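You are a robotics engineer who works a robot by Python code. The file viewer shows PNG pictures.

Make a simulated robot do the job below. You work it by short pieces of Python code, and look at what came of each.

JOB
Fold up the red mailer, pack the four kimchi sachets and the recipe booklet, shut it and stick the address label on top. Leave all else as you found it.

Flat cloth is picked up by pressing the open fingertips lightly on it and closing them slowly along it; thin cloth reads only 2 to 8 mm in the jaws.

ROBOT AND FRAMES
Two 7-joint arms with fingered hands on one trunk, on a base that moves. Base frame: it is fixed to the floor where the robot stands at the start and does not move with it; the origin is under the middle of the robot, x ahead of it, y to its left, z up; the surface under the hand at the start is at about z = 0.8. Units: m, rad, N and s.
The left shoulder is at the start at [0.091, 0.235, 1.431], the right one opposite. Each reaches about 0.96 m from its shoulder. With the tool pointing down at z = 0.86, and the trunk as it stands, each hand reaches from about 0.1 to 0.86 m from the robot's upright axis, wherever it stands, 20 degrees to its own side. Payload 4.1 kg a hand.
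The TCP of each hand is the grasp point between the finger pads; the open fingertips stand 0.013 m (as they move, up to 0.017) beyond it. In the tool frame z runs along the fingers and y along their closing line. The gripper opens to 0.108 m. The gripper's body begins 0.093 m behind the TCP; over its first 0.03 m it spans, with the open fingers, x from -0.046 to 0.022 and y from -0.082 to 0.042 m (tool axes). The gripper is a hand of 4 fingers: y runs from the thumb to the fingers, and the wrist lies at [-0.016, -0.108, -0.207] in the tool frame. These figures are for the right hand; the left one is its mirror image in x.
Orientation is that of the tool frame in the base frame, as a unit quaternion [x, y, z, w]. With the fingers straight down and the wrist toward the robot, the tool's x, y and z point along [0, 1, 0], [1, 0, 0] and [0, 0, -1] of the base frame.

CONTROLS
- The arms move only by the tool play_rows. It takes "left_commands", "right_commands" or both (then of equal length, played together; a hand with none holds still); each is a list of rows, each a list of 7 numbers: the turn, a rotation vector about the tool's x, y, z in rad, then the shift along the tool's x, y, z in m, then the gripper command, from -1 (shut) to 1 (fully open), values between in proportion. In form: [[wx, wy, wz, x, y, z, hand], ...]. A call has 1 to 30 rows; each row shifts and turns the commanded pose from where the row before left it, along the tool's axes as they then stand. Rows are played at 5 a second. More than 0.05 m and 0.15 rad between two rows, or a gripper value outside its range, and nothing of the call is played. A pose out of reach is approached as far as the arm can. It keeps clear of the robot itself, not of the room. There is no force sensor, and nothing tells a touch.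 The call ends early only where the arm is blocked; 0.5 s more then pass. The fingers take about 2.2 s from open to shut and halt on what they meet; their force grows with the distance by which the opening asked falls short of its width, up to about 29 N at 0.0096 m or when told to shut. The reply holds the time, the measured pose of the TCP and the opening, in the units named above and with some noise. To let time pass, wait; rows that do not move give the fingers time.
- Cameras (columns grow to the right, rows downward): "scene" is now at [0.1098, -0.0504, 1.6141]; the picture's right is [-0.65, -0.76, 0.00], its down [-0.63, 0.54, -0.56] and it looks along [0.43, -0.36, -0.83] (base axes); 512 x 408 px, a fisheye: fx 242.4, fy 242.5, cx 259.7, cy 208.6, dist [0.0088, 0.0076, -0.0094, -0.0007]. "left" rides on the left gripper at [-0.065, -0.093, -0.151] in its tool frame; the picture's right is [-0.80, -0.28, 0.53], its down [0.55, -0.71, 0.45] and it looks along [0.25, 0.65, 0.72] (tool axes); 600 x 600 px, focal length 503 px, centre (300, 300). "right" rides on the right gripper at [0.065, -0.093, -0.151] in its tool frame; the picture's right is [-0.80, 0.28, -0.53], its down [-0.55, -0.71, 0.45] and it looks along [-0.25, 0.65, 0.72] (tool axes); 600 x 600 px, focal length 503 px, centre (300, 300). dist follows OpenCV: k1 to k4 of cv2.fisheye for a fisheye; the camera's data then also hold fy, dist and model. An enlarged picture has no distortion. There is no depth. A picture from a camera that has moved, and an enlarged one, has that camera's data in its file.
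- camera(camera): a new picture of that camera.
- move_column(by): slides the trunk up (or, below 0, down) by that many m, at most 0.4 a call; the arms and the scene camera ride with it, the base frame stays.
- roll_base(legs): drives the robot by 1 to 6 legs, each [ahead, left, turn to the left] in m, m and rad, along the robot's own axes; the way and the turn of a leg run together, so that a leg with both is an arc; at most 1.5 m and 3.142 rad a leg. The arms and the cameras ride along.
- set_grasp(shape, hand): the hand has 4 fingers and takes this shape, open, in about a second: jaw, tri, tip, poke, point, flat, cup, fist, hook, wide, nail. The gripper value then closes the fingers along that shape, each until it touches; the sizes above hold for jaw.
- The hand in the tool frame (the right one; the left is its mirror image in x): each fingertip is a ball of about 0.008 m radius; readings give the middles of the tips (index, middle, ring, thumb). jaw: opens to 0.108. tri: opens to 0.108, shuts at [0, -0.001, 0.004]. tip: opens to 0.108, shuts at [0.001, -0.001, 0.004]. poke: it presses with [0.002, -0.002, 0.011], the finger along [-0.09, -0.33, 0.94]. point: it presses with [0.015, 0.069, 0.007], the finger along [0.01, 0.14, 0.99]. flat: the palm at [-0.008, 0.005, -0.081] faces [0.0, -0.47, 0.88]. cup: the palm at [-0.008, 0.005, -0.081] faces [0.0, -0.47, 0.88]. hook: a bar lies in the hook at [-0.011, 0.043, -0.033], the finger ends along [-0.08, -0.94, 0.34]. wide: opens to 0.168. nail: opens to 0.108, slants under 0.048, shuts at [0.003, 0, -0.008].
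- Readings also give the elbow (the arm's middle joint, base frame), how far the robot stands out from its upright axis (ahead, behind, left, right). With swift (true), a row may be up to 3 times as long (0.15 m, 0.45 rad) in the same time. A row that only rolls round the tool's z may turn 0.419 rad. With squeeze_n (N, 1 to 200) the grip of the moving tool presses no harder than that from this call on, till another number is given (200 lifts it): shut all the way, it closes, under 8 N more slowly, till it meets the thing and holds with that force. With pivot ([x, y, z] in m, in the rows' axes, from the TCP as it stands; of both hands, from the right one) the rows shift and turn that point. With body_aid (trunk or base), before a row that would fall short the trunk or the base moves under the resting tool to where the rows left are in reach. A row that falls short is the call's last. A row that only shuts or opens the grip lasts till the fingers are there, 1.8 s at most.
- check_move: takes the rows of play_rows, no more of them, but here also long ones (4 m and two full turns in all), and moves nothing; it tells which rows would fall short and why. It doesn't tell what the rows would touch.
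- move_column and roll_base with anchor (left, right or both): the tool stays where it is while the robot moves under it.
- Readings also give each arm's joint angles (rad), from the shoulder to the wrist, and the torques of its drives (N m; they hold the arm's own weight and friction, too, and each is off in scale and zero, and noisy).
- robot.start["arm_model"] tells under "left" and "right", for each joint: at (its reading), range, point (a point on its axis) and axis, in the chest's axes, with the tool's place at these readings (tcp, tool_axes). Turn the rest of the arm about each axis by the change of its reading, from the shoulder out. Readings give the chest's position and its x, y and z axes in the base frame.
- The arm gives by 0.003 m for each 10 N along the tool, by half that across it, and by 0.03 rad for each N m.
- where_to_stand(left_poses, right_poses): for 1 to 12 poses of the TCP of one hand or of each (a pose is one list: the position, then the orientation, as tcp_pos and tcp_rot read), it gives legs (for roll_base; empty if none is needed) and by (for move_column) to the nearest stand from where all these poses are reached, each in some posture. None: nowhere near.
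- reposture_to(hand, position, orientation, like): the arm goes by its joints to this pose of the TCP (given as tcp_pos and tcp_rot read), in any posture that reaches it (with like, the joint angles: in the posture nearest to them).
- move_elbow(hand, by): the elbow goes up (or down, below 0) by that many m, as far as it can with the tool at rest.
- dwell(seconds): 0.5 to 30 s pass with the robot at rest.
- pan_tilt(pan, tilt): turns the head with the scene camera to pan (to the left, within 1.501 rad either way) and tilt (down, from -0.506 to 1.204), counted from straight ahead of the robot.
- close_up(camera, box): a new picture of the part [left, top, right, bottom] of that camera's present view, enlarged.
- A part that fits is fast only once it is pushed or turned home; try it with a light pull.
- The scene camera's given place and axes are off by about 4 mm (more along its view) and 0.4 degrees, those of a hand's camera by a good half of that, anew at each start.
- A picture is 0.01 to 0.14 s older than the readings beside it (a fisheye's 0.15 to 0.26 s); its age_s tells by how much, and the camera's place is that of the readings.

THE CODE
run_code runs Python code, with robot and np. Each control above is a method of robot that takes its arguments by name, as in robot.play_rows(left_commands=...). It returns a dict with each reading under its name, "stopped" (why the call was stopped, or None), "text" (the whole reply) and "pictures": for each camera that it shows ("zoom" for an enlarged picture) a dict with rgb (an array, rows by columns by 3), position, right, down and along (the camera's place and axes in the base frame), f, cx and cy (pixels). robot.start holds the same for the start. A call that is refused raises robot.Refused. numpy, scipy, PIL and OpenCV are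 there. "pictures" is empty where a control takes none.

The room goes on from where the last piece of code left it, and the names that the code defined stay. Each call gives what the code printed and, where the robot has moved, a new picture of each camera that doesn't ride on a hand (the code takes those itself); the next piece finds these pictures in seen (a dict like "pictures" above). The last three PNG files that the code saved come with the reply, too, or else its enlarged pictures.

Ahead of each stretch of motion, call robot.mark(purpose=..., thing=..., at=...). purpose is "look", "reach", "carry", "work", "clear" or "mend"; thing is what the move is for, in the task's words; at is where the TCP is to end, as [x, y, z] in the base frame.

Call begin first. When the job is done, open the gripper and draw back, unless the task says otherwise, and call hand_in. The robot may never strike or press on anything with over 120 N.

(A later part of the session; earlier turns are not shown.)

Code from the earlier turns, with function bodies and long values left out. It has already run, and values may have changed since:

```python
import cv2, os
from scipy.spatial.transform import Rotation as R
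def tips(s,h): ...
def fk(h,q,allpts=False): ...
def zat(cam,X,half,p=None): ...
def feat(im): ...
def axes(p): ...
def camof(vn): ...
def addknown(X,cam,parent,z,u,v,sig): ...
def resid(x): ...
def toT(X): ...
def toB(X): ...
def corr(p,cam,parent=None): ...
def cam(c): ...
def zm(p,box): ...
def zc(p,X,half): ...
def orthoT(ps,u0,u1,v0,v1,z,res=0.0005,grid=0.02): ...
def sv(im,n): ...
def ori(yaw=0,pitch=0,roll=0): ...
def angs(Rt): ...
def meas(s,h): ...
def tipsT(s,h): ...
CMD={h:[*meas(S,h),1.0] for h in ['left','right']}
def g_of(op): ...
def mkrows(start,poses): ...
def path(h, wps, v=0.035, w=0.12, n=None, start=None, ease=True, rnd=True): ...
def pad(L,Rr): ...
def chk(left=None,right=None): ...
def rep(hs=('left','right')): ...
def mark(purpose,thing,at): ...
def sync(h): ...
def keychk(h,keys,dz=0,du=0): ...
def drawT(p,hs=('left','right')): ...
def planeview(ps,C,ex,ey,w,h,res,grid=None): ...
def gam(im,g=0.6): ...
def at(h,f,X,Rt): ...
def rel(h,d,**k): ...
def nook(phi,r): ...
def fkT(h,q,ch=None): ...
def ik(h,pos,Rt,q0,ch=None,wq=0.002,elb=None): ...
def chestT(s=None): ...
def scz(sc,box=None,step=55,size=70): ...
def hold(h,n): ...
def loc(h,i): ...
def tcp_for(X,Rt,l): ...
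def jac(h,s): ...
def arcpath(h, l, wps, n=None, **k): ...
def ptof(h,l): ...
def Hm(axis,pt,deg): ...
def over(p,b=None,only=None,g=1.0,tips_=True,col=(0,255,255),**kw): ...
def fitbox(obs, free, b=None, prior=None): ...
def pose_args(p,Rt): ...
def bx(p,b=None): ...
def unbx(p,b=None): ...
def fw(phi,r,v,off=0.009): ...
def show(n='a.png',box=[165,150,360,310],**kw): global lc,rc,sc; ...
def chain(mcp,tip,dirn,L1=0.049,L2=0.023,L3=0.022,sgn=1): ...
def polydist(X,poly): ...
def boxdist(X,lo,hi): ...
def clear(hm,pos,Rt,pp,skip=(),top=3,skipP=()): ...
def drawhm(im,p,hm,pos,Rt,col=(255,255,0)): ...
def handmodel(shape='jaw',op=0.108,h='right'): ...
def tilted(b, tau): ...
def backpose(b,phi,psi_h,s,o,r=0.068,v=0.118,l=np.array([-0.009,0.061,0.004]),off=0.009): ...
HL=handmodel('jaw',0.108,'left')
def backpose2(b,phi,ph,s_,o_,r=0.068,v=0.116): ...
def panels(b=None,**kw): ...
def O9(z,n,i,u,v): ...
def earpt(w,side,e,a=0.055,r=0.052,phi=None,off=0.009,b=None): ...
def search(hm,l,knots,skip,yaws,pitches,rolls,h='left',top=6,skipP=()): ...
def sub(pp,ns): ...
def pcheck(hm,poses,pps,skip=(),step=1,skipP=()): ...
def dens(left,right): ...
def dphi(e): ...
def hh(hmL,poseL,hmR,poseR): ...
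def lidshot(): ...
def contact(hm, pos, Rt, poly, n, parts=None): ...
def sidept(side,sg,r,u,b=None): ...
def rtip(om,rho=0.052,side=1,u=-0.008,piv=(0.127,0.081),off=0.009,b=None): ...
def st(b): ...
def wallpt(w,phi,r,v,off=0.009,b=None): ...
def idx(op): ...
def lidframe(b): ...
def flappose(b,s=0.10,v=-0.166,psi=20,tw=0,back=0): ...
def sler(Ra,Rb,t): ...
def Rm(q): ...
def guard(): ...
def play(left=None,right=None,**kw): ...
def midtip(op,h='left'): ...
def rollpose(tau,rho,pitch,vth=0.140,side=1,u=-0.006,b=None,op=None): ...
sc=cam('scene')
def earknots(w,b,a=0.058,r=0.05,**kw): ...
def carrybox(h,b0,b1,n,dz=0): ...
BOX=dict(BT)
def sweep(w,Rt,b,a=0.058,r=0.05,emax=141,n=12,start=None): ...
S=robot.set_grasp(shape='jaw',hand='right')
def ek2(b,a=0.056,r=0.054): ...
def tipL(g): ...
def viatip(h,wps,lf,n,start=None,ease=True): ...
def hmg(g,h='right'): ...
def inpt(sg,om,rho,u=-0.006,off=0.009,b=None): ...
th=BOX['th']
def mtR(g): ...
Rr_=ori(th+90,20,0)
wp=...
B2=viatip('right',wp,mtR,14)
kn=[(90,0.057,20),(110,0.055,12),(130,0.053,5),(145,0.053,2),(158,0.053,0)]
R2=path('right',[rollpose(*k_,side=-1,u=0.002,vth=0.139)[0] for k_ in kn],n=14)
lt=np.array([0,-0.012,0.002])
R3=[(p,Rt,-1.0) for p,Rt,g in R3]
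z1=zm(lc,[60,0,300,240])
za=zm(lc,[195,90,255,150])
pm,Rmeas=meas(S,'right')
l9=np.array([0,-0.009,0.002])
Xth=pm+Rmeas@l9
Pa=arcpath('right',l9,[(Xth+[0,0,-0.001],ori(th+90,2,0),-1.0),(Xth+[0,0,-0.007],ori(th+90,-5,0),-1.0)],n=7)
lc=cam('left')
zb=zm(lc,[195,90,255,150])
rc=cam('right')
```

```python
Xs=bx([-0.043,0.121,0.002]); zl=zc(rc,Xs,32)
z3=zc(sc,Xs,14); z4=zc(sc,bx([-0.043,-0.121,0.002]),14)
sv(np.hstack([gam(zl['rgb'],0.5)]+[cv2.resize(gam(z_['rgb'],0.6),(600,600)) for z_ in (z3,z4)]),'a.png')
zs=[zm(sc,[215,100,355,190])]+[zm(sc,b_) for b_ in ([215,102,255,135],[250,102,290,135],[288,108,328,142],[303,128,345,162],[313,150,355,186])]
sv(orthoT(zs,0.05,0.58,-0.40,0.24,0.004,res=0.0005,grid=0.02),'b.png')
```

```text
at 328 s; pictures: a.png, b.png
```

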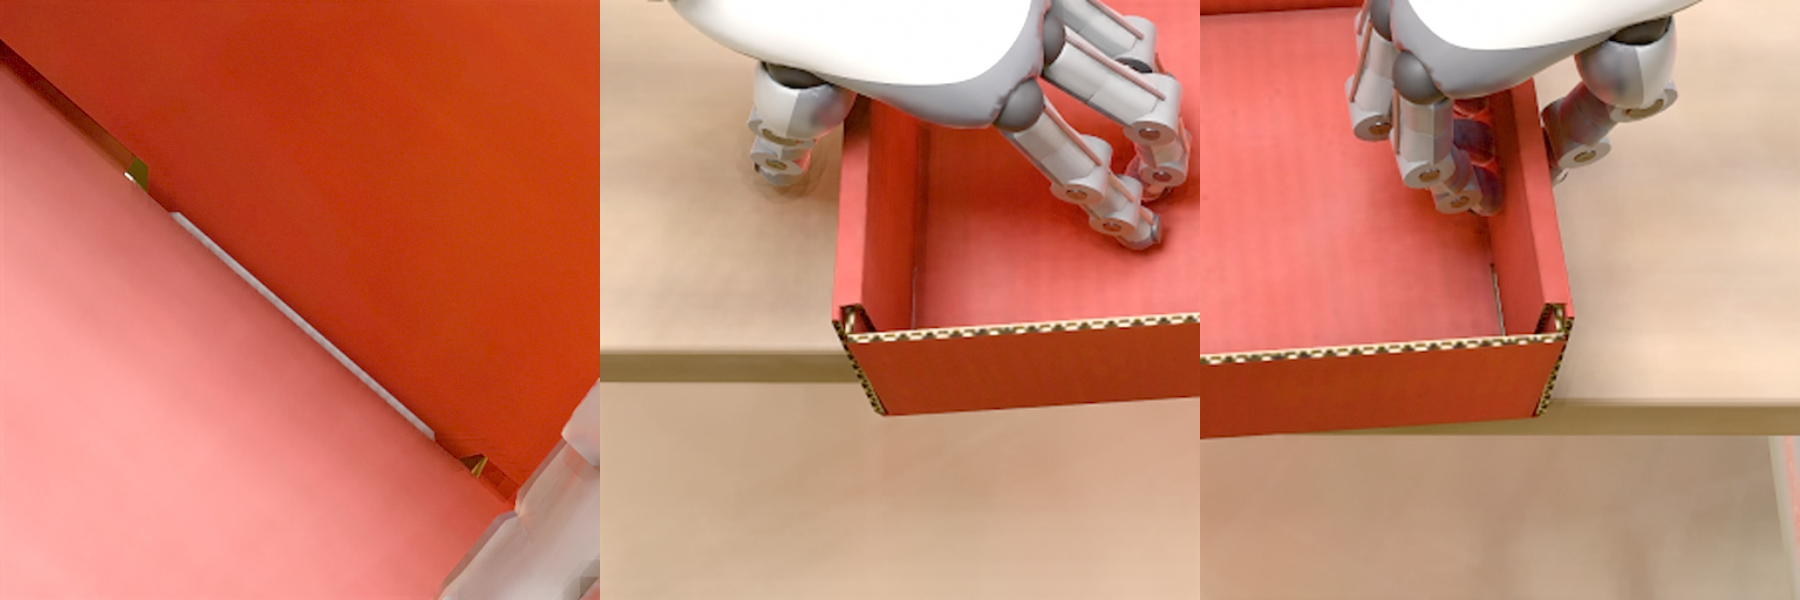

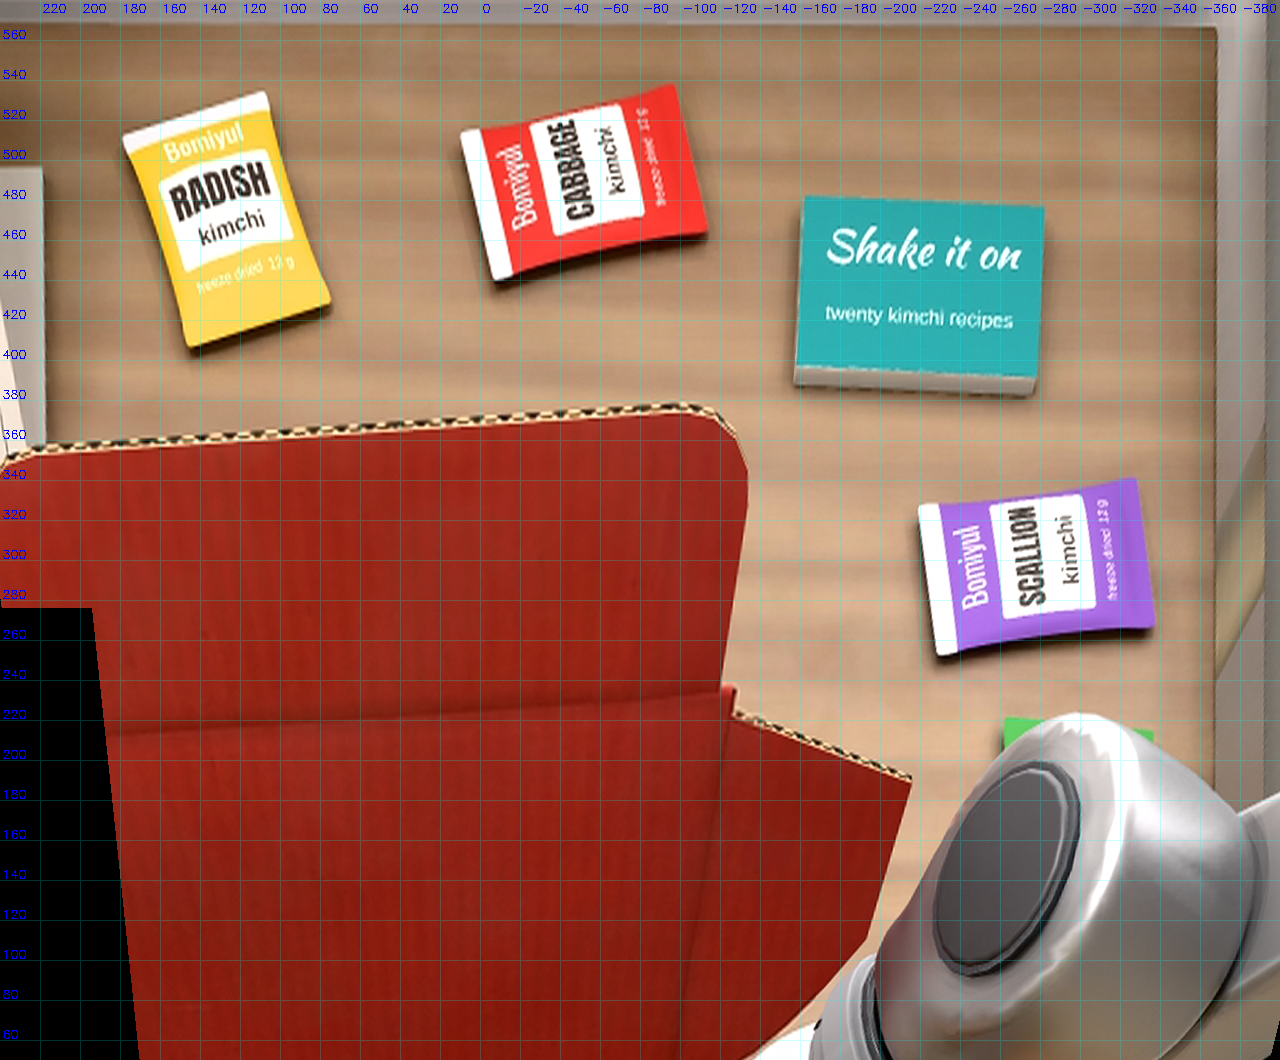

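```python
ITEM={'radish':(0.470,0.127,107),'cabbage':(0.489,-0.052,12),'booklet':(0.433,-0.219,-2),'scallion':(0.297,-0.278,7),'cucumber':(0.165,-0.295,90)}
def P7(p,Rt): a_=pose_args(p,Rt); return a_['position']+a_['orientation']
def gori(yaw,tilt=0): 
    Rt=ori(yaw,0,0); return Rt@R.from_rotvec([0,np.radians(-tilt),0]).as_matrix()
print(gori(90,30).round(2))
poses=[P7(np.array([u_,v_,0.012]),gori(y_,30 if n_=='radish' else 0)) for n_,(u_,v_,y_) in ITEM.items()]+[P7(np.array([-0.07,0.17,0.02]),ori(90,0,0)),P7(np.array([-0.07,0.13,0.04]),ori(5,0,0))]
r_=robot.where_to_stand(right_poses=poses); print(r_['text'])
print(S['text'][-420:])
for z_ in (-0.15,0.0,0.1):
    for u_ in (-0.40,-0.48,-0.56):
        p1=np.array([-0.30,0.2,0.15]); p2=np.array([u_,0.2,z_]); p3=np.array([u_,0.03,z_]); Rt=ori(-90,20,0)
        t_=robot.check_move(left_commands=mkrows(CMD['left'],[(CMD['left'][0]+[0,0,0.15],Rt,1),(p1,Rt,1),(p2,Rt,1),(p3,Rt,1)]))['text']
        print(z_,u_,t_.split('\n')[0][:200])
```

```text
[[-0.87  0.    0.5 ]
 [ 0.    1.   -0.  ]
 [-0.5   0.   -0.87]]
legs: [[0.3, 0.0, 0.0], [0.0, 0.0, 0.524]]
by: 0.0
, 0.0, 0.02, -0.03]
right_elbow: [0.2927, -0.8449, 1.3]
right joints allow a turn about the tool's z of: [2.618, -4.887]
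trunk travel left (down, up): [-0.798, 0.142]
robot x, y, heading: [-0.0229, -0.3375, -0.252]
stands out: [0.577, 0.289, 0.573, 0.497]
chest position: [-0.022, -0.3379, 1.2913]
chest axes: [[0.9688, -0.2478, -0.0015], [0.2478, 0.9688, -0.0007], [0.0016, 0.0003, 1.0]]
head pan, tilt: [-0.002, 0.998]
-0.15 -0.4 every row is in reach
-0.15 -0.48 every row is in reach
-0.15 -0.56 every row is in reach
0.0 -0.4 every row is in reach
0.0 -0.48 every row is in reach
0.0 -0.56 every row is in reach
0.1 -0.4 every row is in reach
0.1 -0.48 every row is in reach
0.1 -0.56 every row is in reach
at 328 s; pictures: scene
```

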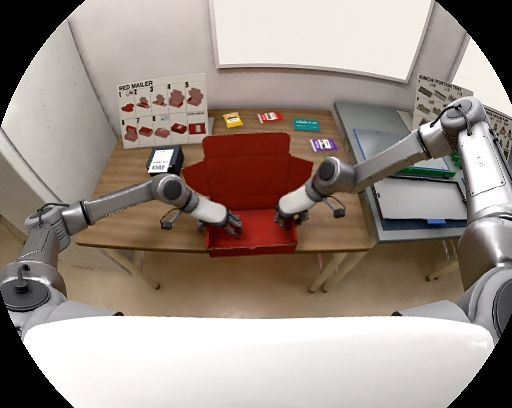

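```python
c0,A0=chestT(); hd=np.radians(25)
Rz=R.from_euler('Z',hd).as_matrix(); chN=(np.array([-0.385,0.02,c0[2]]),Rz@A0)
BN=dict(BOX,u=-0.03,v=0.175,th=25)
def armclear(h,q,ch,b):
    p,Rt,pts=fkT(h,q,ch); X=np.concatenate([np.linspace(pts[1],pts[3],12),np.linspace(pts[3],pts[5],12)])
    return min((round(float(polydist(X,poly).min()-0.06),3),n_) for n_,poly in panels(b).items() if n_ in('L','T','dR','dL'))
for n_,(p_,Rt) in {**{n_:(np.array([u_,v_,0.010]),gori(y_,35 if n_=='radish' else 0)) for n_,(u_,v_,y_) in ITEM.items()},'drop':(bx([0,0.045,0.012],BN),ori(115,0,0)),'above':(bx([0,-0.045,0.14],BN),ori(115,0,0)),'book':(bx([0,0,0.12],BN),ori(25,0,0)),'pinch':(bx([-0.008,-0.126,0.039],BN),ori(115,-5,0))}.items():
    best=None
    for q0 in ([1.0,0.9,-1.7,1.5,0,0.3,1.2],[0.5,0.7,-1.2,1.0,0.3,-0.8,1.2],[1.3,0.6,-2.1,2.1,0.4,-1.0,2.0]):
        q,e,el=ik('right',p_,Rt,q0,ch=chN)
        if best is None or e<best[1]-1e-4: best=(q,e,el)
    q,e,el=best; pts=fkT('right',q,chN)[2]
    print(n_,q.round(2),round(e,4),'elbow',el.round(2),'sh-wr',np.linalg.norm(pts[1]-pts[5]).round(3),armclear('right',q,chN,BN))
print(pts[1].round(3)); print({n_:panels(BN)[n_][:4,:2].round(3).tolist() for n_ in ('base',)})
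```

```text
radish [ 1.02  0.63 -1.7   0.62  0.01  0.5   0.57] 0.0001 elbow [ 0.14 -0.16  0.34] sh-wr 0.701 (0.135, 'dR')
cabbage [ 1.08  0.92 -1.81  1.13  0.73 -0.42  1.48] 0.0 elbow [ 0.15 -0.25  0.41] sh-wr 0.664 (0.207, 'dR')
booklet [ 0.87  1.24 -1.68  1.4   0.46 -0.51  1.78] 0.0 elbow [ 0.1  -0.37  0.43] sh-wr 0.609 (0.277, 'dR')
scallion [ 0.5   1.51 -1.48  1.73 -0.04 -0.46  2.01] 0.0001 elbow [ 0.02 -0.46  0.46] sh-wr 0.514 (0.298, 'dR')
cucumber [ 0.58  1.61 -1.73  1.63  0.03  0.54  0.69] 0.0 elbow [ 0.01 -0.47  0.5 ] sh-wr 0.541 (0.392, 'dR')
drop [ 1.32  0.57 -2.16  1.97  0.03 -0.32  1.18] 0.0 elbow [ 0.16 -0.1   0.42] sh-wr 0.456 (0.015, 'T')
above [ 1.61  0.91 -2.3   2.29 -0.   -0.21  1.22] 0.0 elbow [ 0.17 -0.18  0.57] sh-wr 0.363 (0.046, 'T')
book [ 0.8   0.48 -1.57  2.41  0.14 -1.99  1.84] 0.0001 elbow [ 0.08 -0.14  0.25] sh-wr 0.333 (0.112, 'dR')
pinch [ 1.26  1.02 -2.17  2.24  0.38 -0.33  0.56] 0.0001 elbow [ 0.16 -0.26  0.47] sh-wr 0.398 (0.042, 'dR')
[-0.209 -0.153  0.505]
{'base': [[-0.049, 0.024], [0.098, 0.092], [-0.011, 0.326], [-0.158, 0.258]]}
at 328 s; pictures: none, as the robot has not moved
```

```python
BN=dict(BOX,u=-0.035,v=0.17,th=26)
pc,Rc_,gc=CMD['left']; Rpk=ori(-88,5,0)
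L1=path('left',[(pc+[0,0,0.03],Rc_,1.0),(pc+[-0.005,0.01,0.115],Rc_,1.0),(np.array([-0.20,0.23,0.15]),Rpk,1.0),(np.array([-0.30,0.31,0.16]),Rpk,1.0)],n=13)
pm,_=meas(S,'right'); pr_,Rr0,_=CMD['right']
R1=path('right',[(pm,Rr0,-1.0)],n=3)+[(pm,Rr0,-1.0)]*10
pcheck(HL,L1[2:],panels())
mark('clear','mailer base',L1[-1][0]); play(left=L1,right=R1,quiet=True)
R2=carrybox('right',BOX,BN,14,dz=0.0)
mark('carry','mailer',R2[-1][0]); play(right=R2+[R2[-1]]); rep(['left'])
BOX=dict(BN)
show('a.png',box=[150,110,340,300])
```

```text
[(30.6, 't1', 'aL'), (40.3, 't2', 'aL'), (58.7, 'i2', 'F'), (49.6, 'i2', 'aL'), (52.5, 'm2', 'eFL'), (65.2, 'm2', 'aL'), (75.3, 'm2', 'sL'), (92.9, 'r2', 'sL'), (113.5, 'r2', 'sL'), (130.2, 'r2', 'sL'), (136.2, 'r2', 'F')]
right tcp [ 8.7 54.  42.8] err [-0.8  0.9  1.6] ang [116.3  -4.7  -0.2] rerr 0.007 open 0.0105 jaw
   tips [[-3.5, 58.4, 39.5], [13.2, 66.4, 39.7], [29.5, 74.5, 44.5], [12.3, 44.5, 43.3]]
   q [1.431, 0.353, -2.075, 1.018, -0.389, 0.773, 1.368] elbow [-0.12 -0.24  0.44]
   tau [25.58, 6.95, 6.67, -1.11, 1.0, 0.16, 0.12]
t 335.8 chest [-0.587  0.006  0.489]
left tcp [-300.3  310.1  159.2] err [-0.3  0.1 -0.8] ang [-87.9   5.   -0. ] rerr 0.002 open 0.1057 jaw
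   tips [[-307.0, 248.3, 161.0], [-287.8, 248.1, 160.7], [-270.3, 249.3, 165.3], [-295.9, 371.4, 152.8]]
   q [0.051, 1.763, -0.829, 2.243, -0.871, 0.565, 1.485] elbow [-0.5   0.62  0.54]
   tau [6.67, 15.41, 7.17, 2.1, 0.7, 0.33, -0.1]
t 335.8 chest [-0.587  0.006  0.489]
at 336 s; pictures: scene, a.png
```

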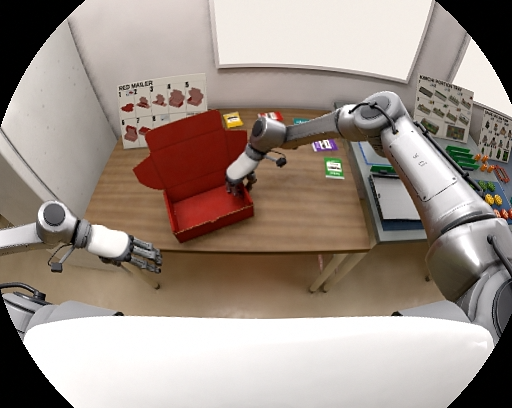

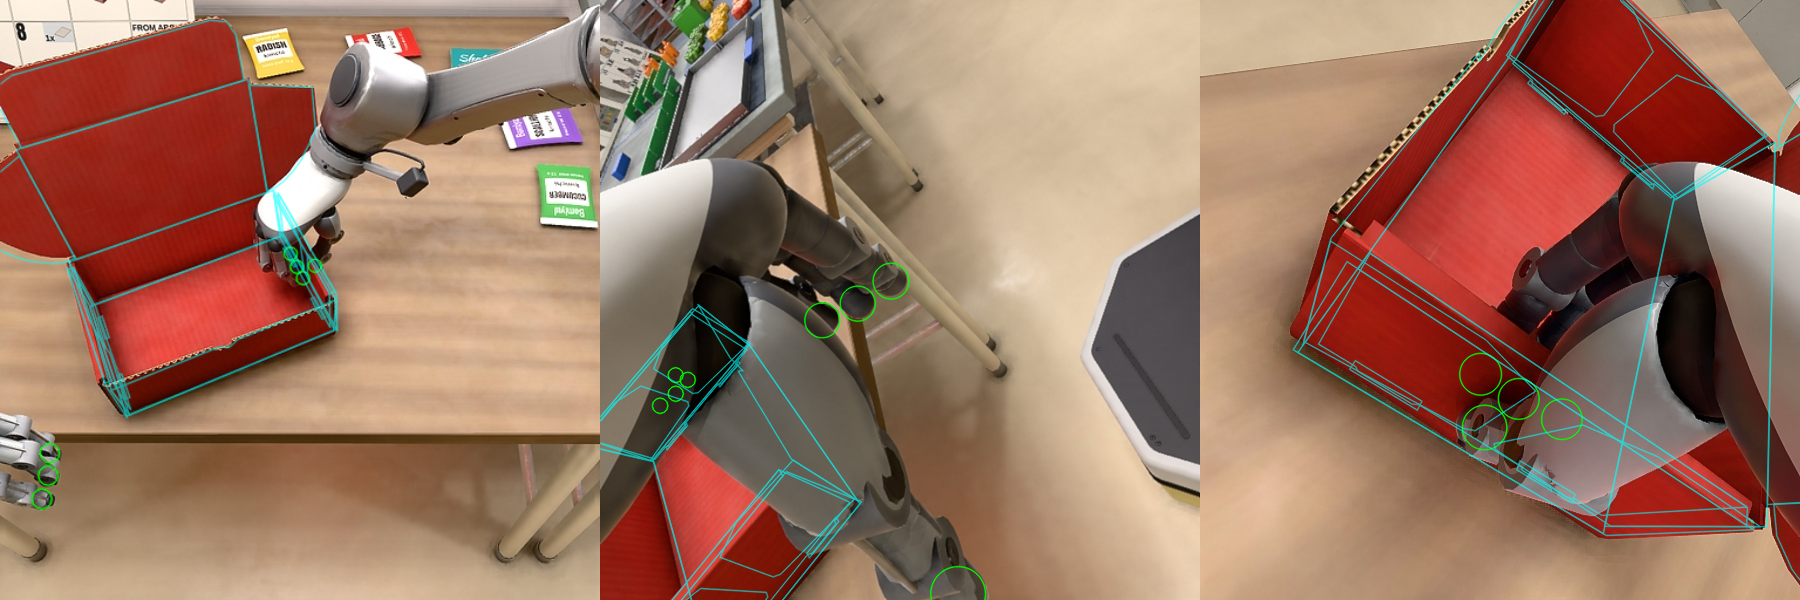

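```python
mark('reach','kimchi sachets',meas(S,'right')[0])
S=robot.roll_base(legs=[[0.20,-0.03,0.436]],anchor='right')
print(S['stopped']); print('\n'.join(l for l in S['text'].split('\n') if not l.startswith(('left_','right_'))))
gR=CMD['right'][2]; sync('left'); print((meas(S,'right')[0]-CMD['right'][0])*1000); sync('right')
rep()
show('a.png',box=[170,130,360,320])
```

```text
None
t: 341.2
trunk travel left (down, up): [-0.799, 0.141]
robot x, y, heading: [0.1744, -0.374, 0.187]
stands out: [0.493, 0.289, 0.696, 0.522]
chest position: [0.1779, -0.373, 1.2926]
chest axes: [[0.9826, 0.1858, -0.0028], [-0.1858, 0.9826, -0.0009], [0.0026, 0.0014, 1.0]]
head pan, tilt: [-0.002, 0.998]
[0.83301259 3.46033837 3.2       ]
left tcp [-255.1  420.4  159.7] err [0. 0. 0.] ang [-62.9   5.    0. ] rerr 0.000 open 0.1057 jaw
   tips [[-235.1, 361.6, 161.5], [-217.6, 369.5, 161.2], [-202.3, 377.9, 165.8], [-276.9, 477.9, 153.3]]
   q [0.051, 1.761, -0.827, 2.239, -0.866, 0.569, 1.48] elbow [-0.57  0.62  0.54]
   tau [6.53, 15.88, 7.29, 2.28, 0.73, 0.28, -0.11]
right tcp [10.3 56.6 44.4] err [0. 0. 0.] ang [116.4  -4.7  -0.2] rerr 0.000 open 0.0103 jaw
   tips [[-2.7, 61.6, 40.5], [14.8, 69.0, 41.3], [29.2, 76.5, 45.7], [12.6, 48.0, 44.8]]
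   q [1.477, 0.908, -2.429, 2.07, -0.646, -0.122, 1.672] elbow [ 0.17 -0.2   0.52]
   tau [17.33, 5.86, 3.9, 3.95, 0.0, 0.03, 0.05]
t 341.2 chest [-0.386  0.021  0.491]
at 341 s; pictures: scene, a.png
```

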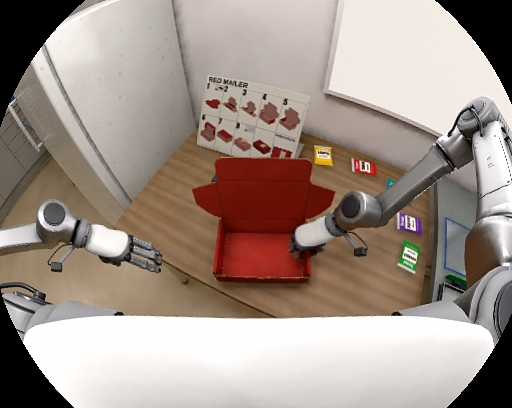

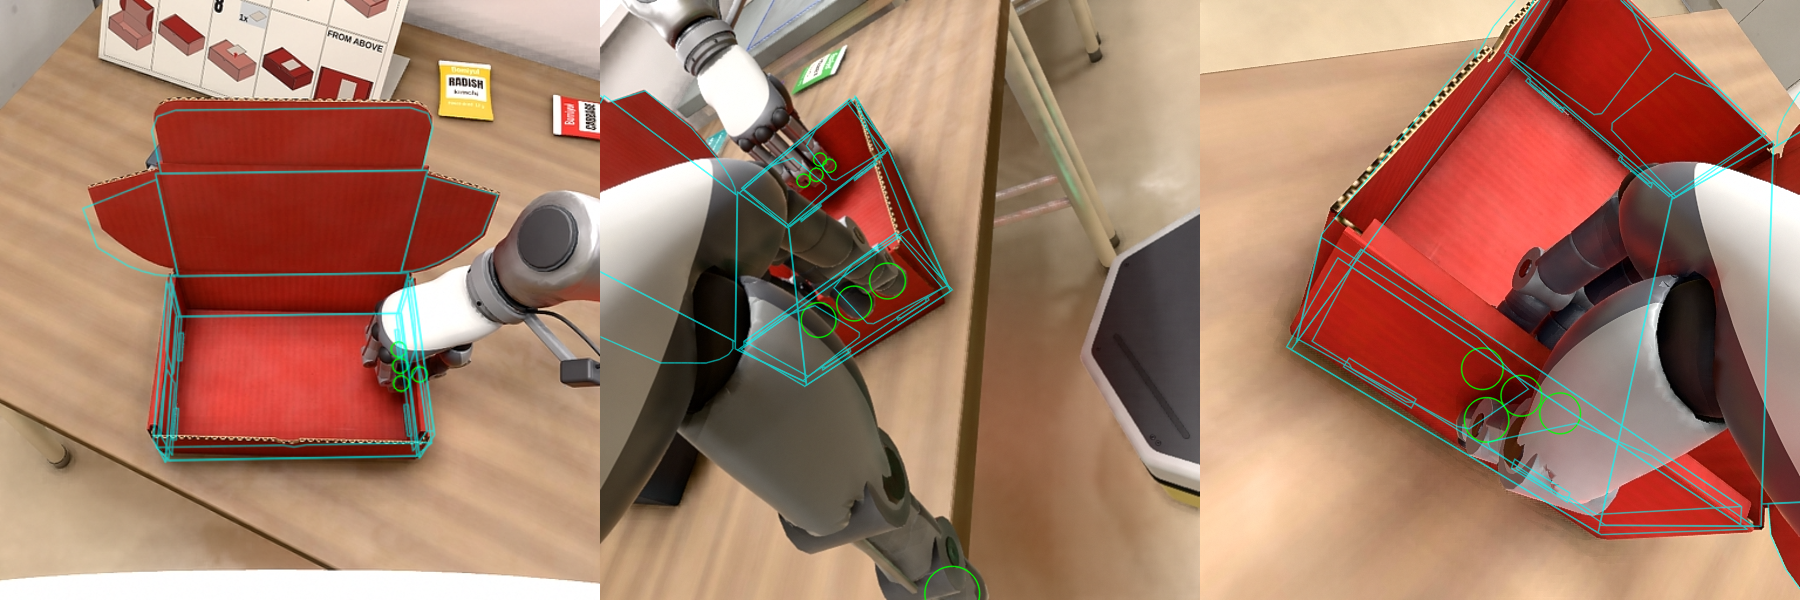

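```python
zs_old=zs
def zitems(sc_,names):
    out=[]
    for n_ in names:
        u_,v_,_=ITEM[n_]; out.append(zc(sc_,np.array([u_,v_,0.005]),22))
    return out
zs=zitems(sc,['radish','cabbage','scallion','cucumber'])
ims=[]
for n_,z_ in zip(['radish','cabbage','scallion','cucumber'],zs):
    u_,v_,_=ITEM[n_]; u_=round(u_/0.02)*0.02; v_=round(v_/0.02)*0.02
    ims.append(orthoT([z_],u_-0.08,u_+0.08,v_-0.08,v_+0.08,0.004,res=0.00036,grid=0.02))
sv(np.hstack(ims),'a.png')
sv(np.hstack([cv2.resize(z_['rgb'],(450,450)) for z_ in zs]),'b.png')
sv(cv2.resize(zm(sc,[195,105,305,165])['rgb'],(1400,1400))[300:1100],'c.png')
```

```text
at 341 s; pictures: a.png, b.png, c.png
```

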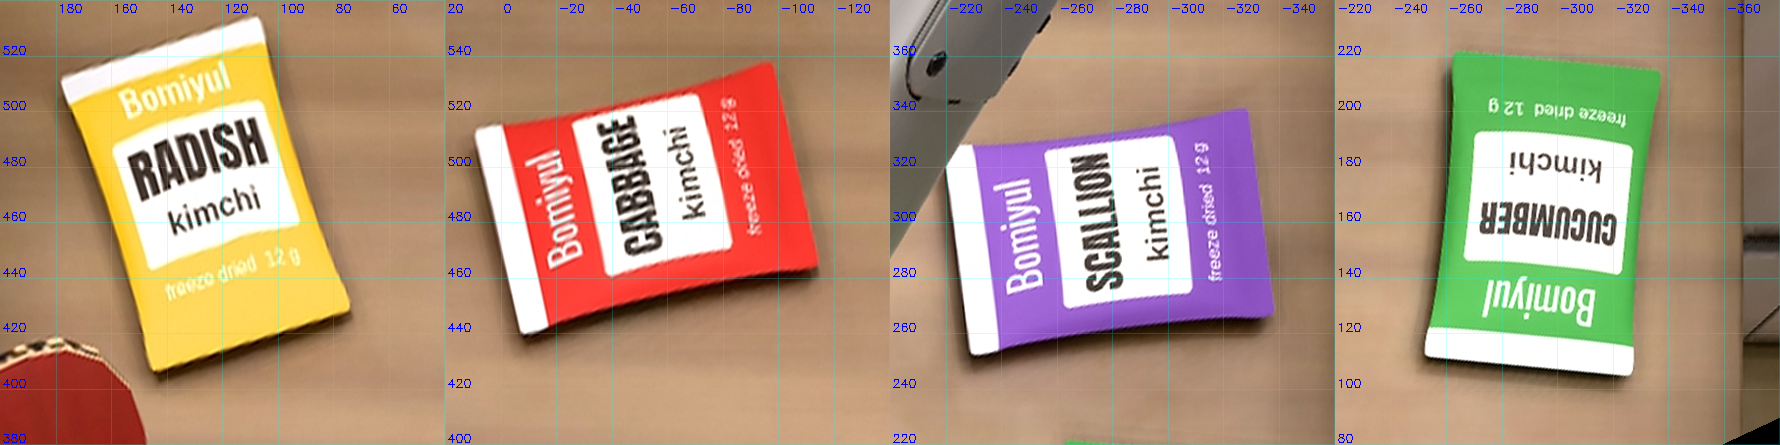

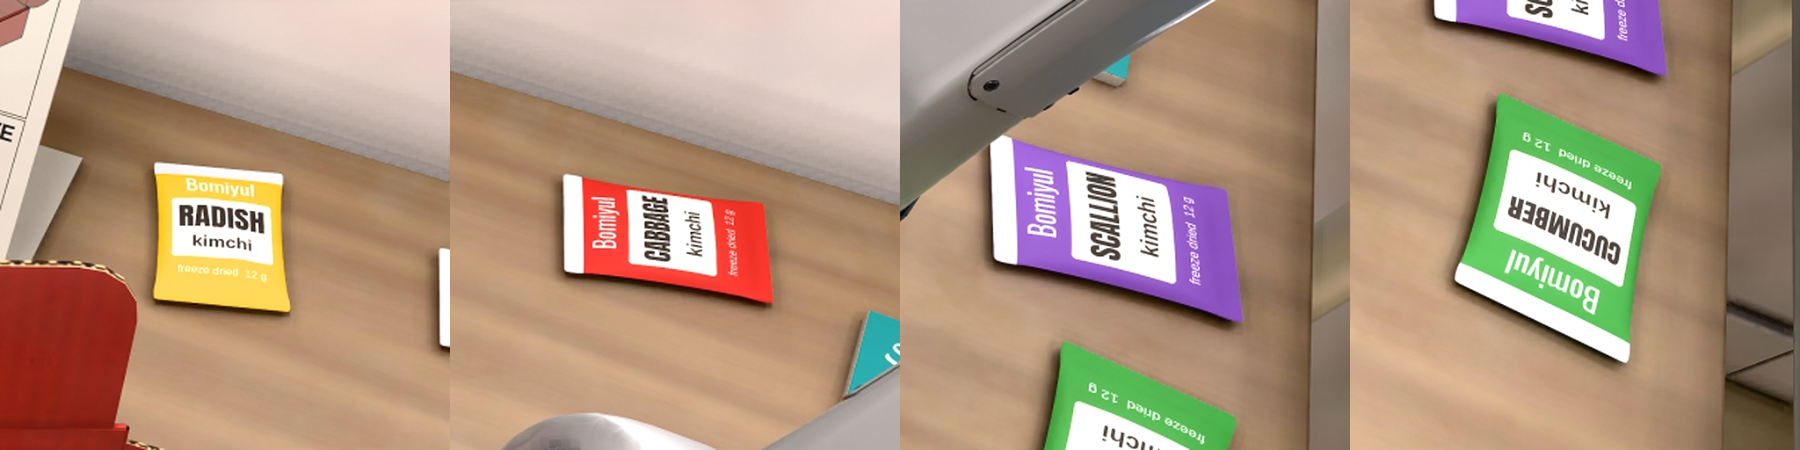

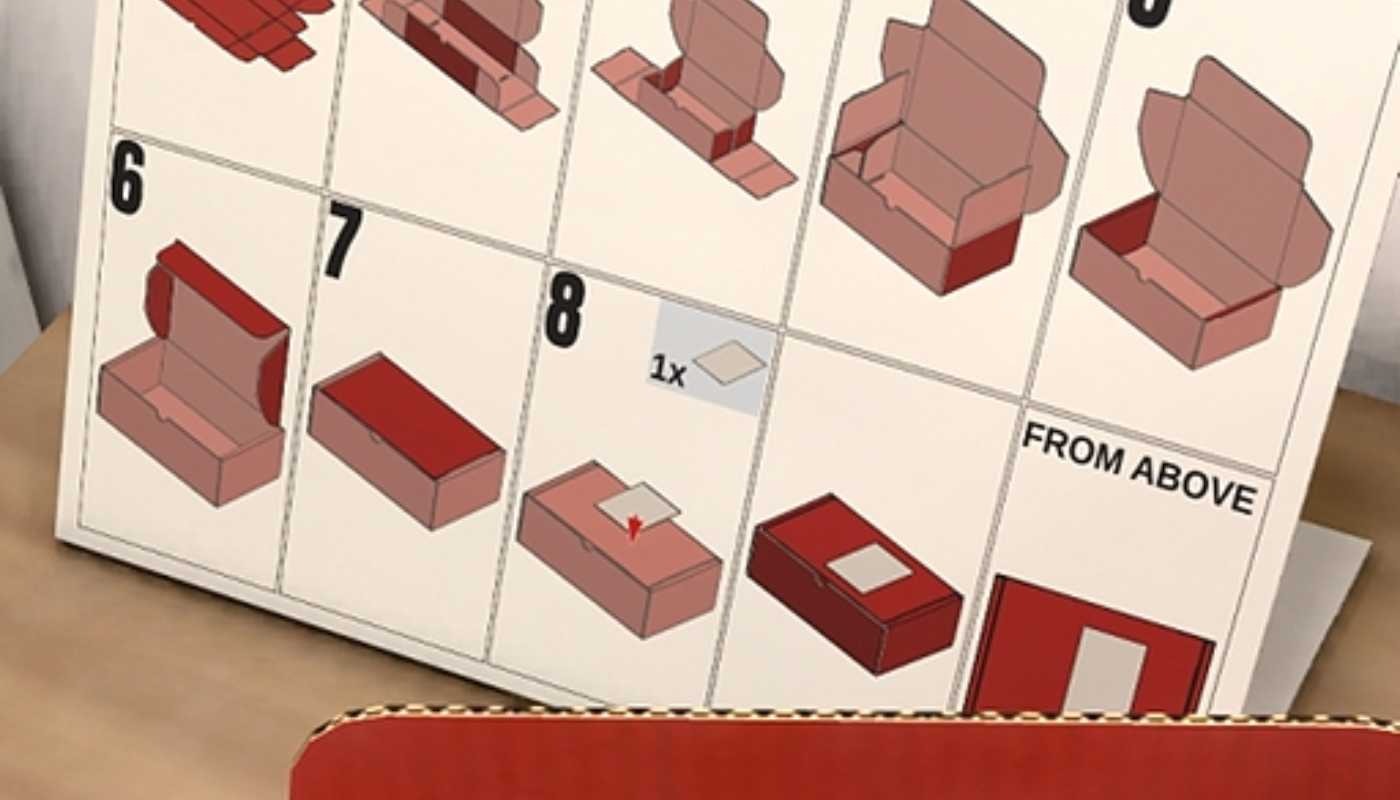

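```python
ITEM.update(cucumber=(0.163,-0.2945,84.8),scallion=(0.297,-0.278,7.2),cabbage=(0.4885,-0.0515,12.5),radish=(0.470,0.127,106.5))
pc,Rc_,_=CMD['right']; CMD['right'][2]=-1.0
u_,v_,y_=ITEM['cucumber']; Rk=ori(y_,1,0); go=g_of(0.096)
R1=[(pc+[0,0,-0.004],Rc_,-1.0),(pc+[0,0,-0.004],Rc_,g_of(0.028))]
A=path('right',[(pc+[0,0,0.03],Rc_,g_of(0.045)),(pc+[0.003,-0.006,0.075],ori(114,0,0),g_of(0.06)),(bx([-0.015,-0.22,0.135]),ori(106,1,0),g_of(0.08)),(np.array([u_-0.01,v_+0.03,0.10]),Rk,go),(np.array([u_,v_,0.06]),Rk,go)],start=R1[-1],n=17)
print([clear(hmg(p[2]),p[0],p[1],panels(),top=1)[0] for p in A])
mark('clear','mailer right side wall',A[4][0]); play(right=R1+A[:5],quiet=True)
mark('reach','cucumber kimchi sachet',[u_,v_,0.0115]); play(right=A[5:])
show('a.png',box=[200,170,440,330])
sv(orthoT([rc],0.08,0.24,-0.38,-0.22,0.0045,res=0.00025,grid=0.02),'b.png')
```

```text
[(1.8, 't1', 'sR'), (4.7, 't1', 'aR'), (13.1, 't2', 'aR'), (30.2, 'm2', 'aR'), (32.8, 'm2', 'aR'), (39.4, 'i2', 'aR'), (56.3, 'r0', 'dR'), (56.9, 'r0', 'dR'), (74.0, 'r0', 'dR'), (101.5, 'r0', 'dR'), (103.9, 't2', 'table'), (99.0, 't2', 'table'), (94.1, 't2', 'table'), (88.1, 't2', 'table2'), (59.2, 't2', 'table2'), (41.4, 't2', 'table2'), (35.5, 't2', 'table2')]
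right tcp [ 162.9 -295.7   59.8] err [-0.1 -1.2 -0.2] ang [85.1  1.   0.2] rerr 0.006 open 0.098 jaw
   tips [[159.4, -239.5, 55.9], [176.1, -241.6, 55.9], [196.1, -242.1, 60.8], [165.6, -350.4, 55.4]]
   q [0.74, 1.744, -1.885, 1.789, 0.133, 0.497, 0.668] elbow [-0.01 -0.48  0.55]
   tau [7.1, 16.44, 4.34, 0.68, 0.21, 0.61, 0.07]
t 347.5 chest [-0.388  0.02   0.49 ]
at 348 s; pictures: scene, a.png, b.png
```

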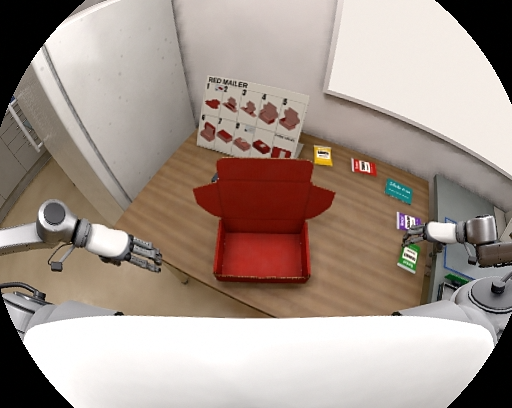

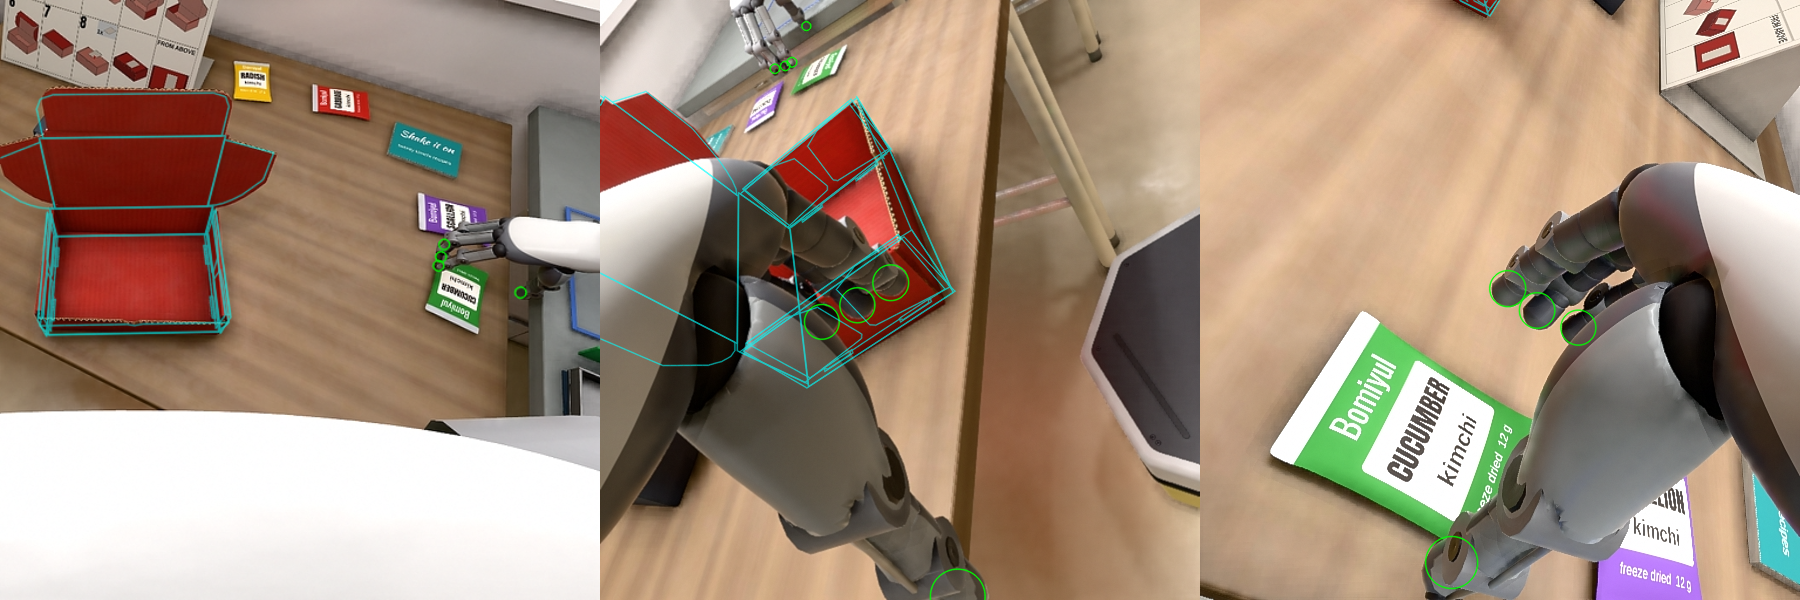

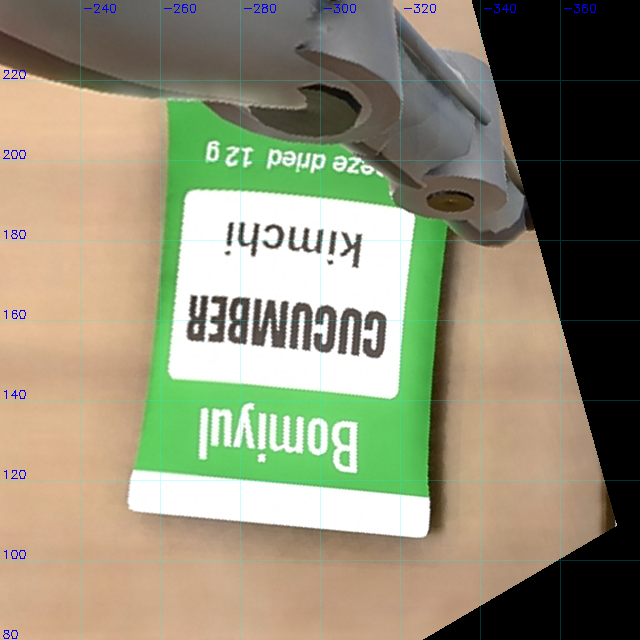

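```python
pg=np.array([u_-0.002,v_,0.0112])
D_=path('right',[(pg,Rk,g_of(0.09))],n=4)
play(right=D_+[(pg,Rk,g_of(0.09)),(pg,Rk,-1.0)],squeeze_n=10)
mark('carry','cucumber kimchi sachet',bx([0,0.048,0.015]))
play(right=rel('right',[0,0.005,0.04],n=3),squeeze_n=10)
rc=cam('right'); lc=cam('left'); sv(np.hstack([rc['rgb'],zc(lc,CMD['right'][0],60)['rgb']]),'a.png')
```

```text
right tcp [ 160.9 -295.6   11.6] err [-0.1 -1.1  0.4] ang [85.1  1.   0.2] rerr 0.006 open 0.0667 jaw
   tips [[155.3, -253.6, 8.5], [174.6, -255.3, 8.0], [190.3, -260.8, 12.7], [162.3, -336.9, 7.9]]
   q [0.639, 1.644, -1.836, 1.724, 0.246, 0.475, 0.541] elbow [ 0.   -0.48  0.51]
   tau [6.94, 17.33, 3.02, 0.43, 0.15, 0.52, -0.01]
t 350.4 chest [-0.388  0.021  0.49 ]
right tcp [ 161.  -291.1   51.7] err [ 0.  -1.6  0.5] ang [85.1  0.9  0. ] rerr 0.005 open 0.0421 jaw
   tips [[154.3, -261.2, 47.9], [173.4, -261.2, 46.9], [190.1, -266.3, 52.2], [160.3, -319.9, 48.1]]
   q [0.71, 1.726, -1.859, 1.794, 0.147, 0.476, 0.649] elbow [-0.01 -0.48  0.54]
   tau [7.15, 16.6, 4.47, 0.81, 0.15, 0.57, 0.09]
t 351.5 chest [-0.388  0.02   0.49 ]
at 352 s; pictures: scene, a.png
```

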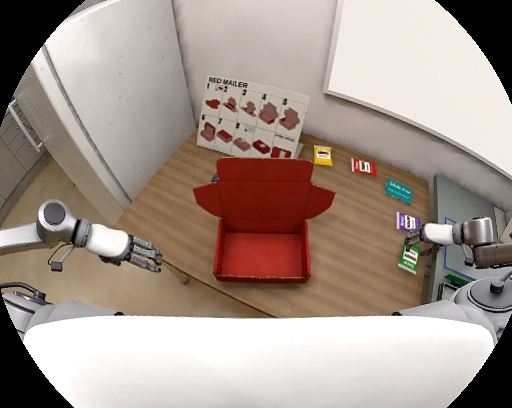

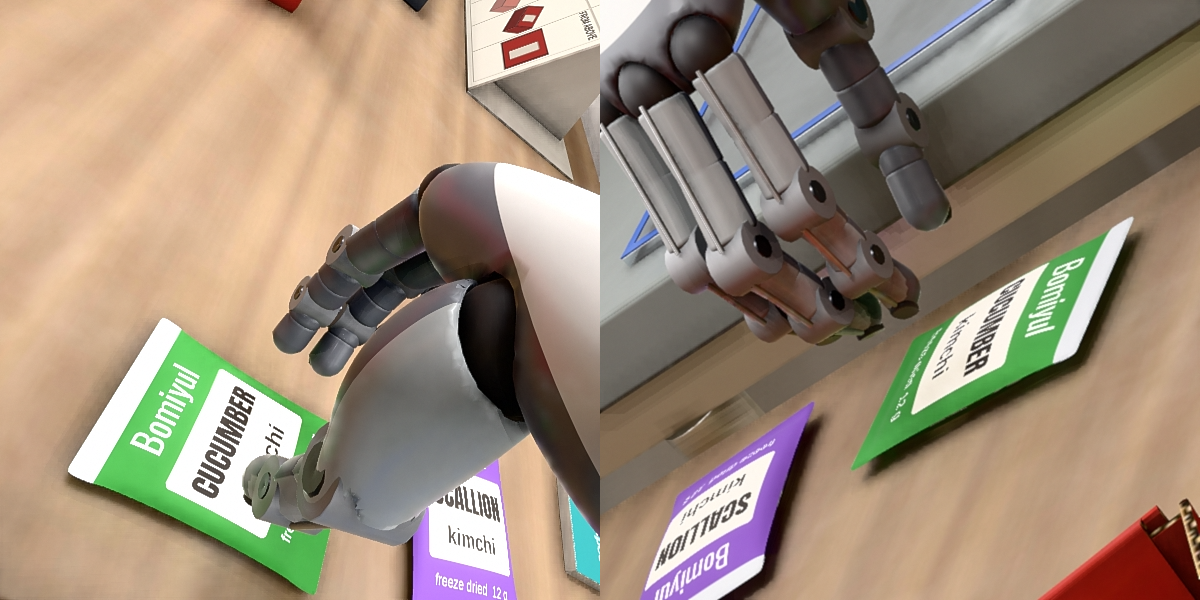

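```python
im_=orthoT([rc],0.08,0.24,-0.38,-0.22,0.0045,res=0.00025,grid=0.02); sv(im_,'b.png')
mark('mend','cucumber kimchi sachet',pg)
S=robot.set_grasp(shape='tri',hand='right'); CMD['right'][2]=1.0
print(S['right_fingertips'])
pg=np.array([u_,v_+0.0005,0.0085])
D_=path('right',[(pg+[0,0,0.012],Rk,g_of(0.088)),(pg,Rk,g_of(0.082))],n=4)
play(right=D_+[D_[-1],(pg,Rk,-1.0)],squeeze_n=10)
print(S['right_fingertips'])
mark('carry','cucumber kimchi sachet',bx([0,0.048,0.015]))
play(right=[(pg+[0,0,z_],Rk,-1.0) for z_ in (0.004,0.01,0.018,0.028,0.04)],squeeze_n=10)
rc=cam('right'); lc=cam('left'); sv(np.hstack([rc['rgb'],zc(lc,CMD['right'][0],60)['rgb']]),'a.png')
```

```text
[[0.0101, 0.0586, 0.0049], [-0.0095, 0.0577, 0.0045], [-0.0264, -0.0077, -0.0547], [-0.0066, -0.0589, 0.002]]
right tcp [ 162.2 -297.3   10. ] err [-0.8 -3.3  1.5] ang [85.   0.4 -0.1] rerr 0.012 open 0.0704 tri
   tips [[156.8, -254.4, 6.7], [174.3, -256.7, 5.4], [188.3, -307.4, 76.2], [163.4, -340.6, 7.0]]
   q [0.644, 1.63, -1.843, 1.71, 0.244, 0.464, 0.545] elbow [ 0.01 -0.47  0.51]
   tau [6.74, 14.19, 2.75, 1.9, -0.05, 0.55, 0.09]
t 354.4 chest [-0.387  0.02   0.493]
[[0.0091, 0.0423, 0.0036], [-0.0085, 0.0415, 0.0049], [-0.0269, -0.0073, -0.0662], [-0.005, -0.043, 0.0027]]
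right tcp [ 162.8 -293.5   48.2] err [-0.2  0.5 -0.3] ang [85.1  1.  -0.2] rerr 0.006 open 0.0421 tri
   tips [[156.5, -265.2, 44.6], [173.7, -264.5, 44.9], [188.2, -304.7, 107.8], [161.9, -321.3, 44.4]]
   q [0.7, 1.71, -1.859, 1.772, 0.166, 0.485, 0.63] elbow [-0.   -0.48  0.54]
   tau [6.94, 16.37, 3.92, 0.15, 0.24, 0.74, 0.09]
t 355.9 chest [-0.386  0.02   0.493]
at 356 s; pictures: scene, b.png, a.png
```

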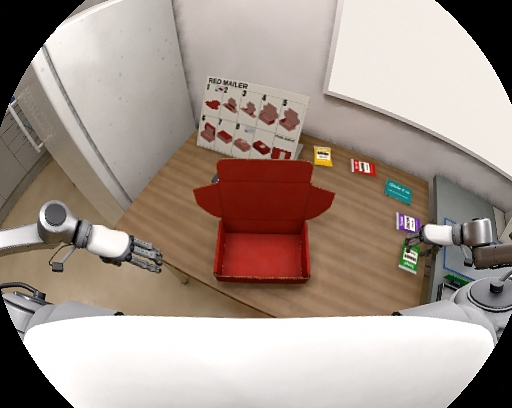

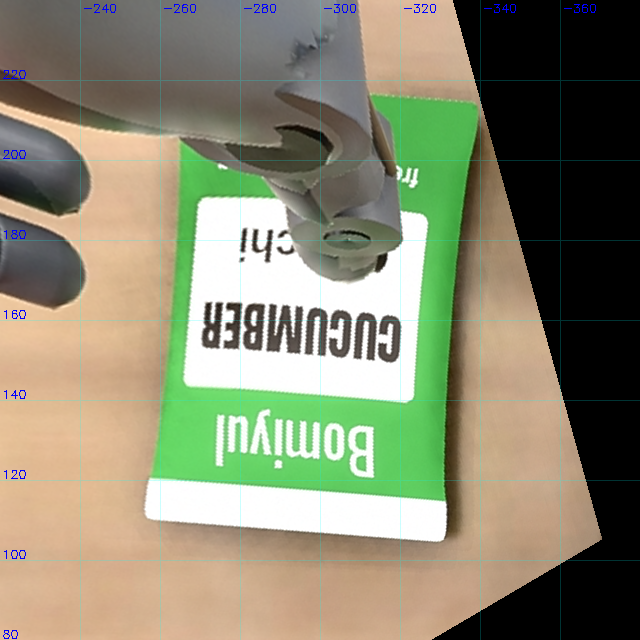

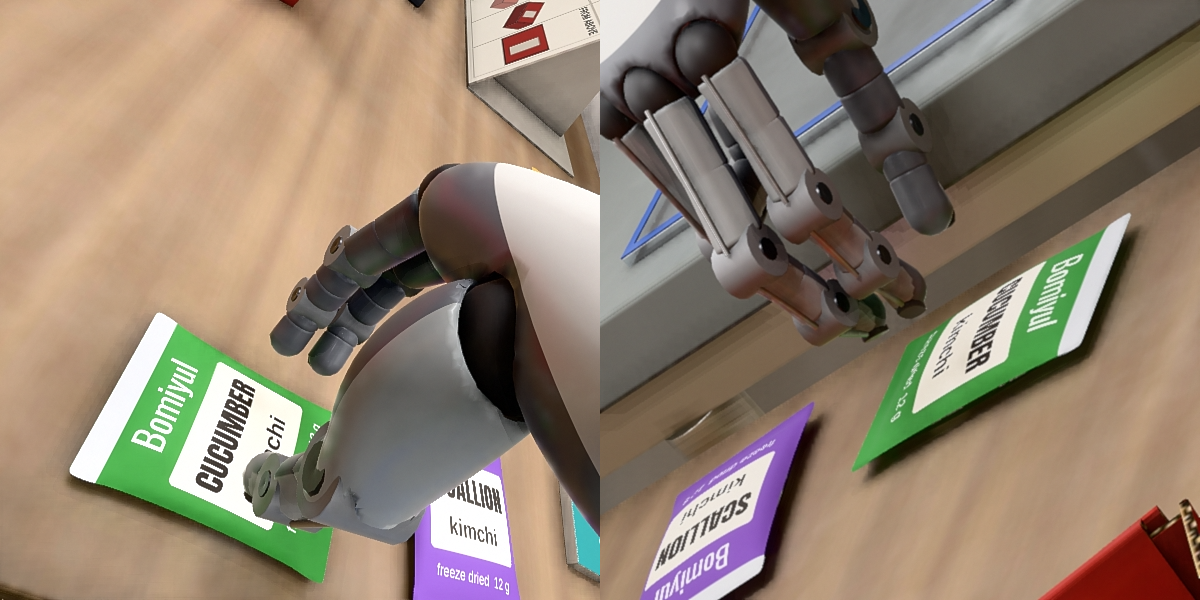

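```python
rc=cam('right'); lc=cam('left'); sc=cam('scene')
zl=zc(lc,np.array([0.163,-0.297,0.005]),42); zr=zm(rc,[50,290,360,600])
sv(np.hstack([cv2.resize(zl['rgb'],(900,900)),cv2.resize(zr['rgb'],(900,900))]),'a.png')
sv(drawT(rc,('right',)),'b.png')
print(lc['position'],rc['position'])
```

```text
[-0.35830478  0.48218953  0.30341554] [ 0.08909344 -0.38425916  0.19946257]
at 357 s; pictures: a.png, b.png
```

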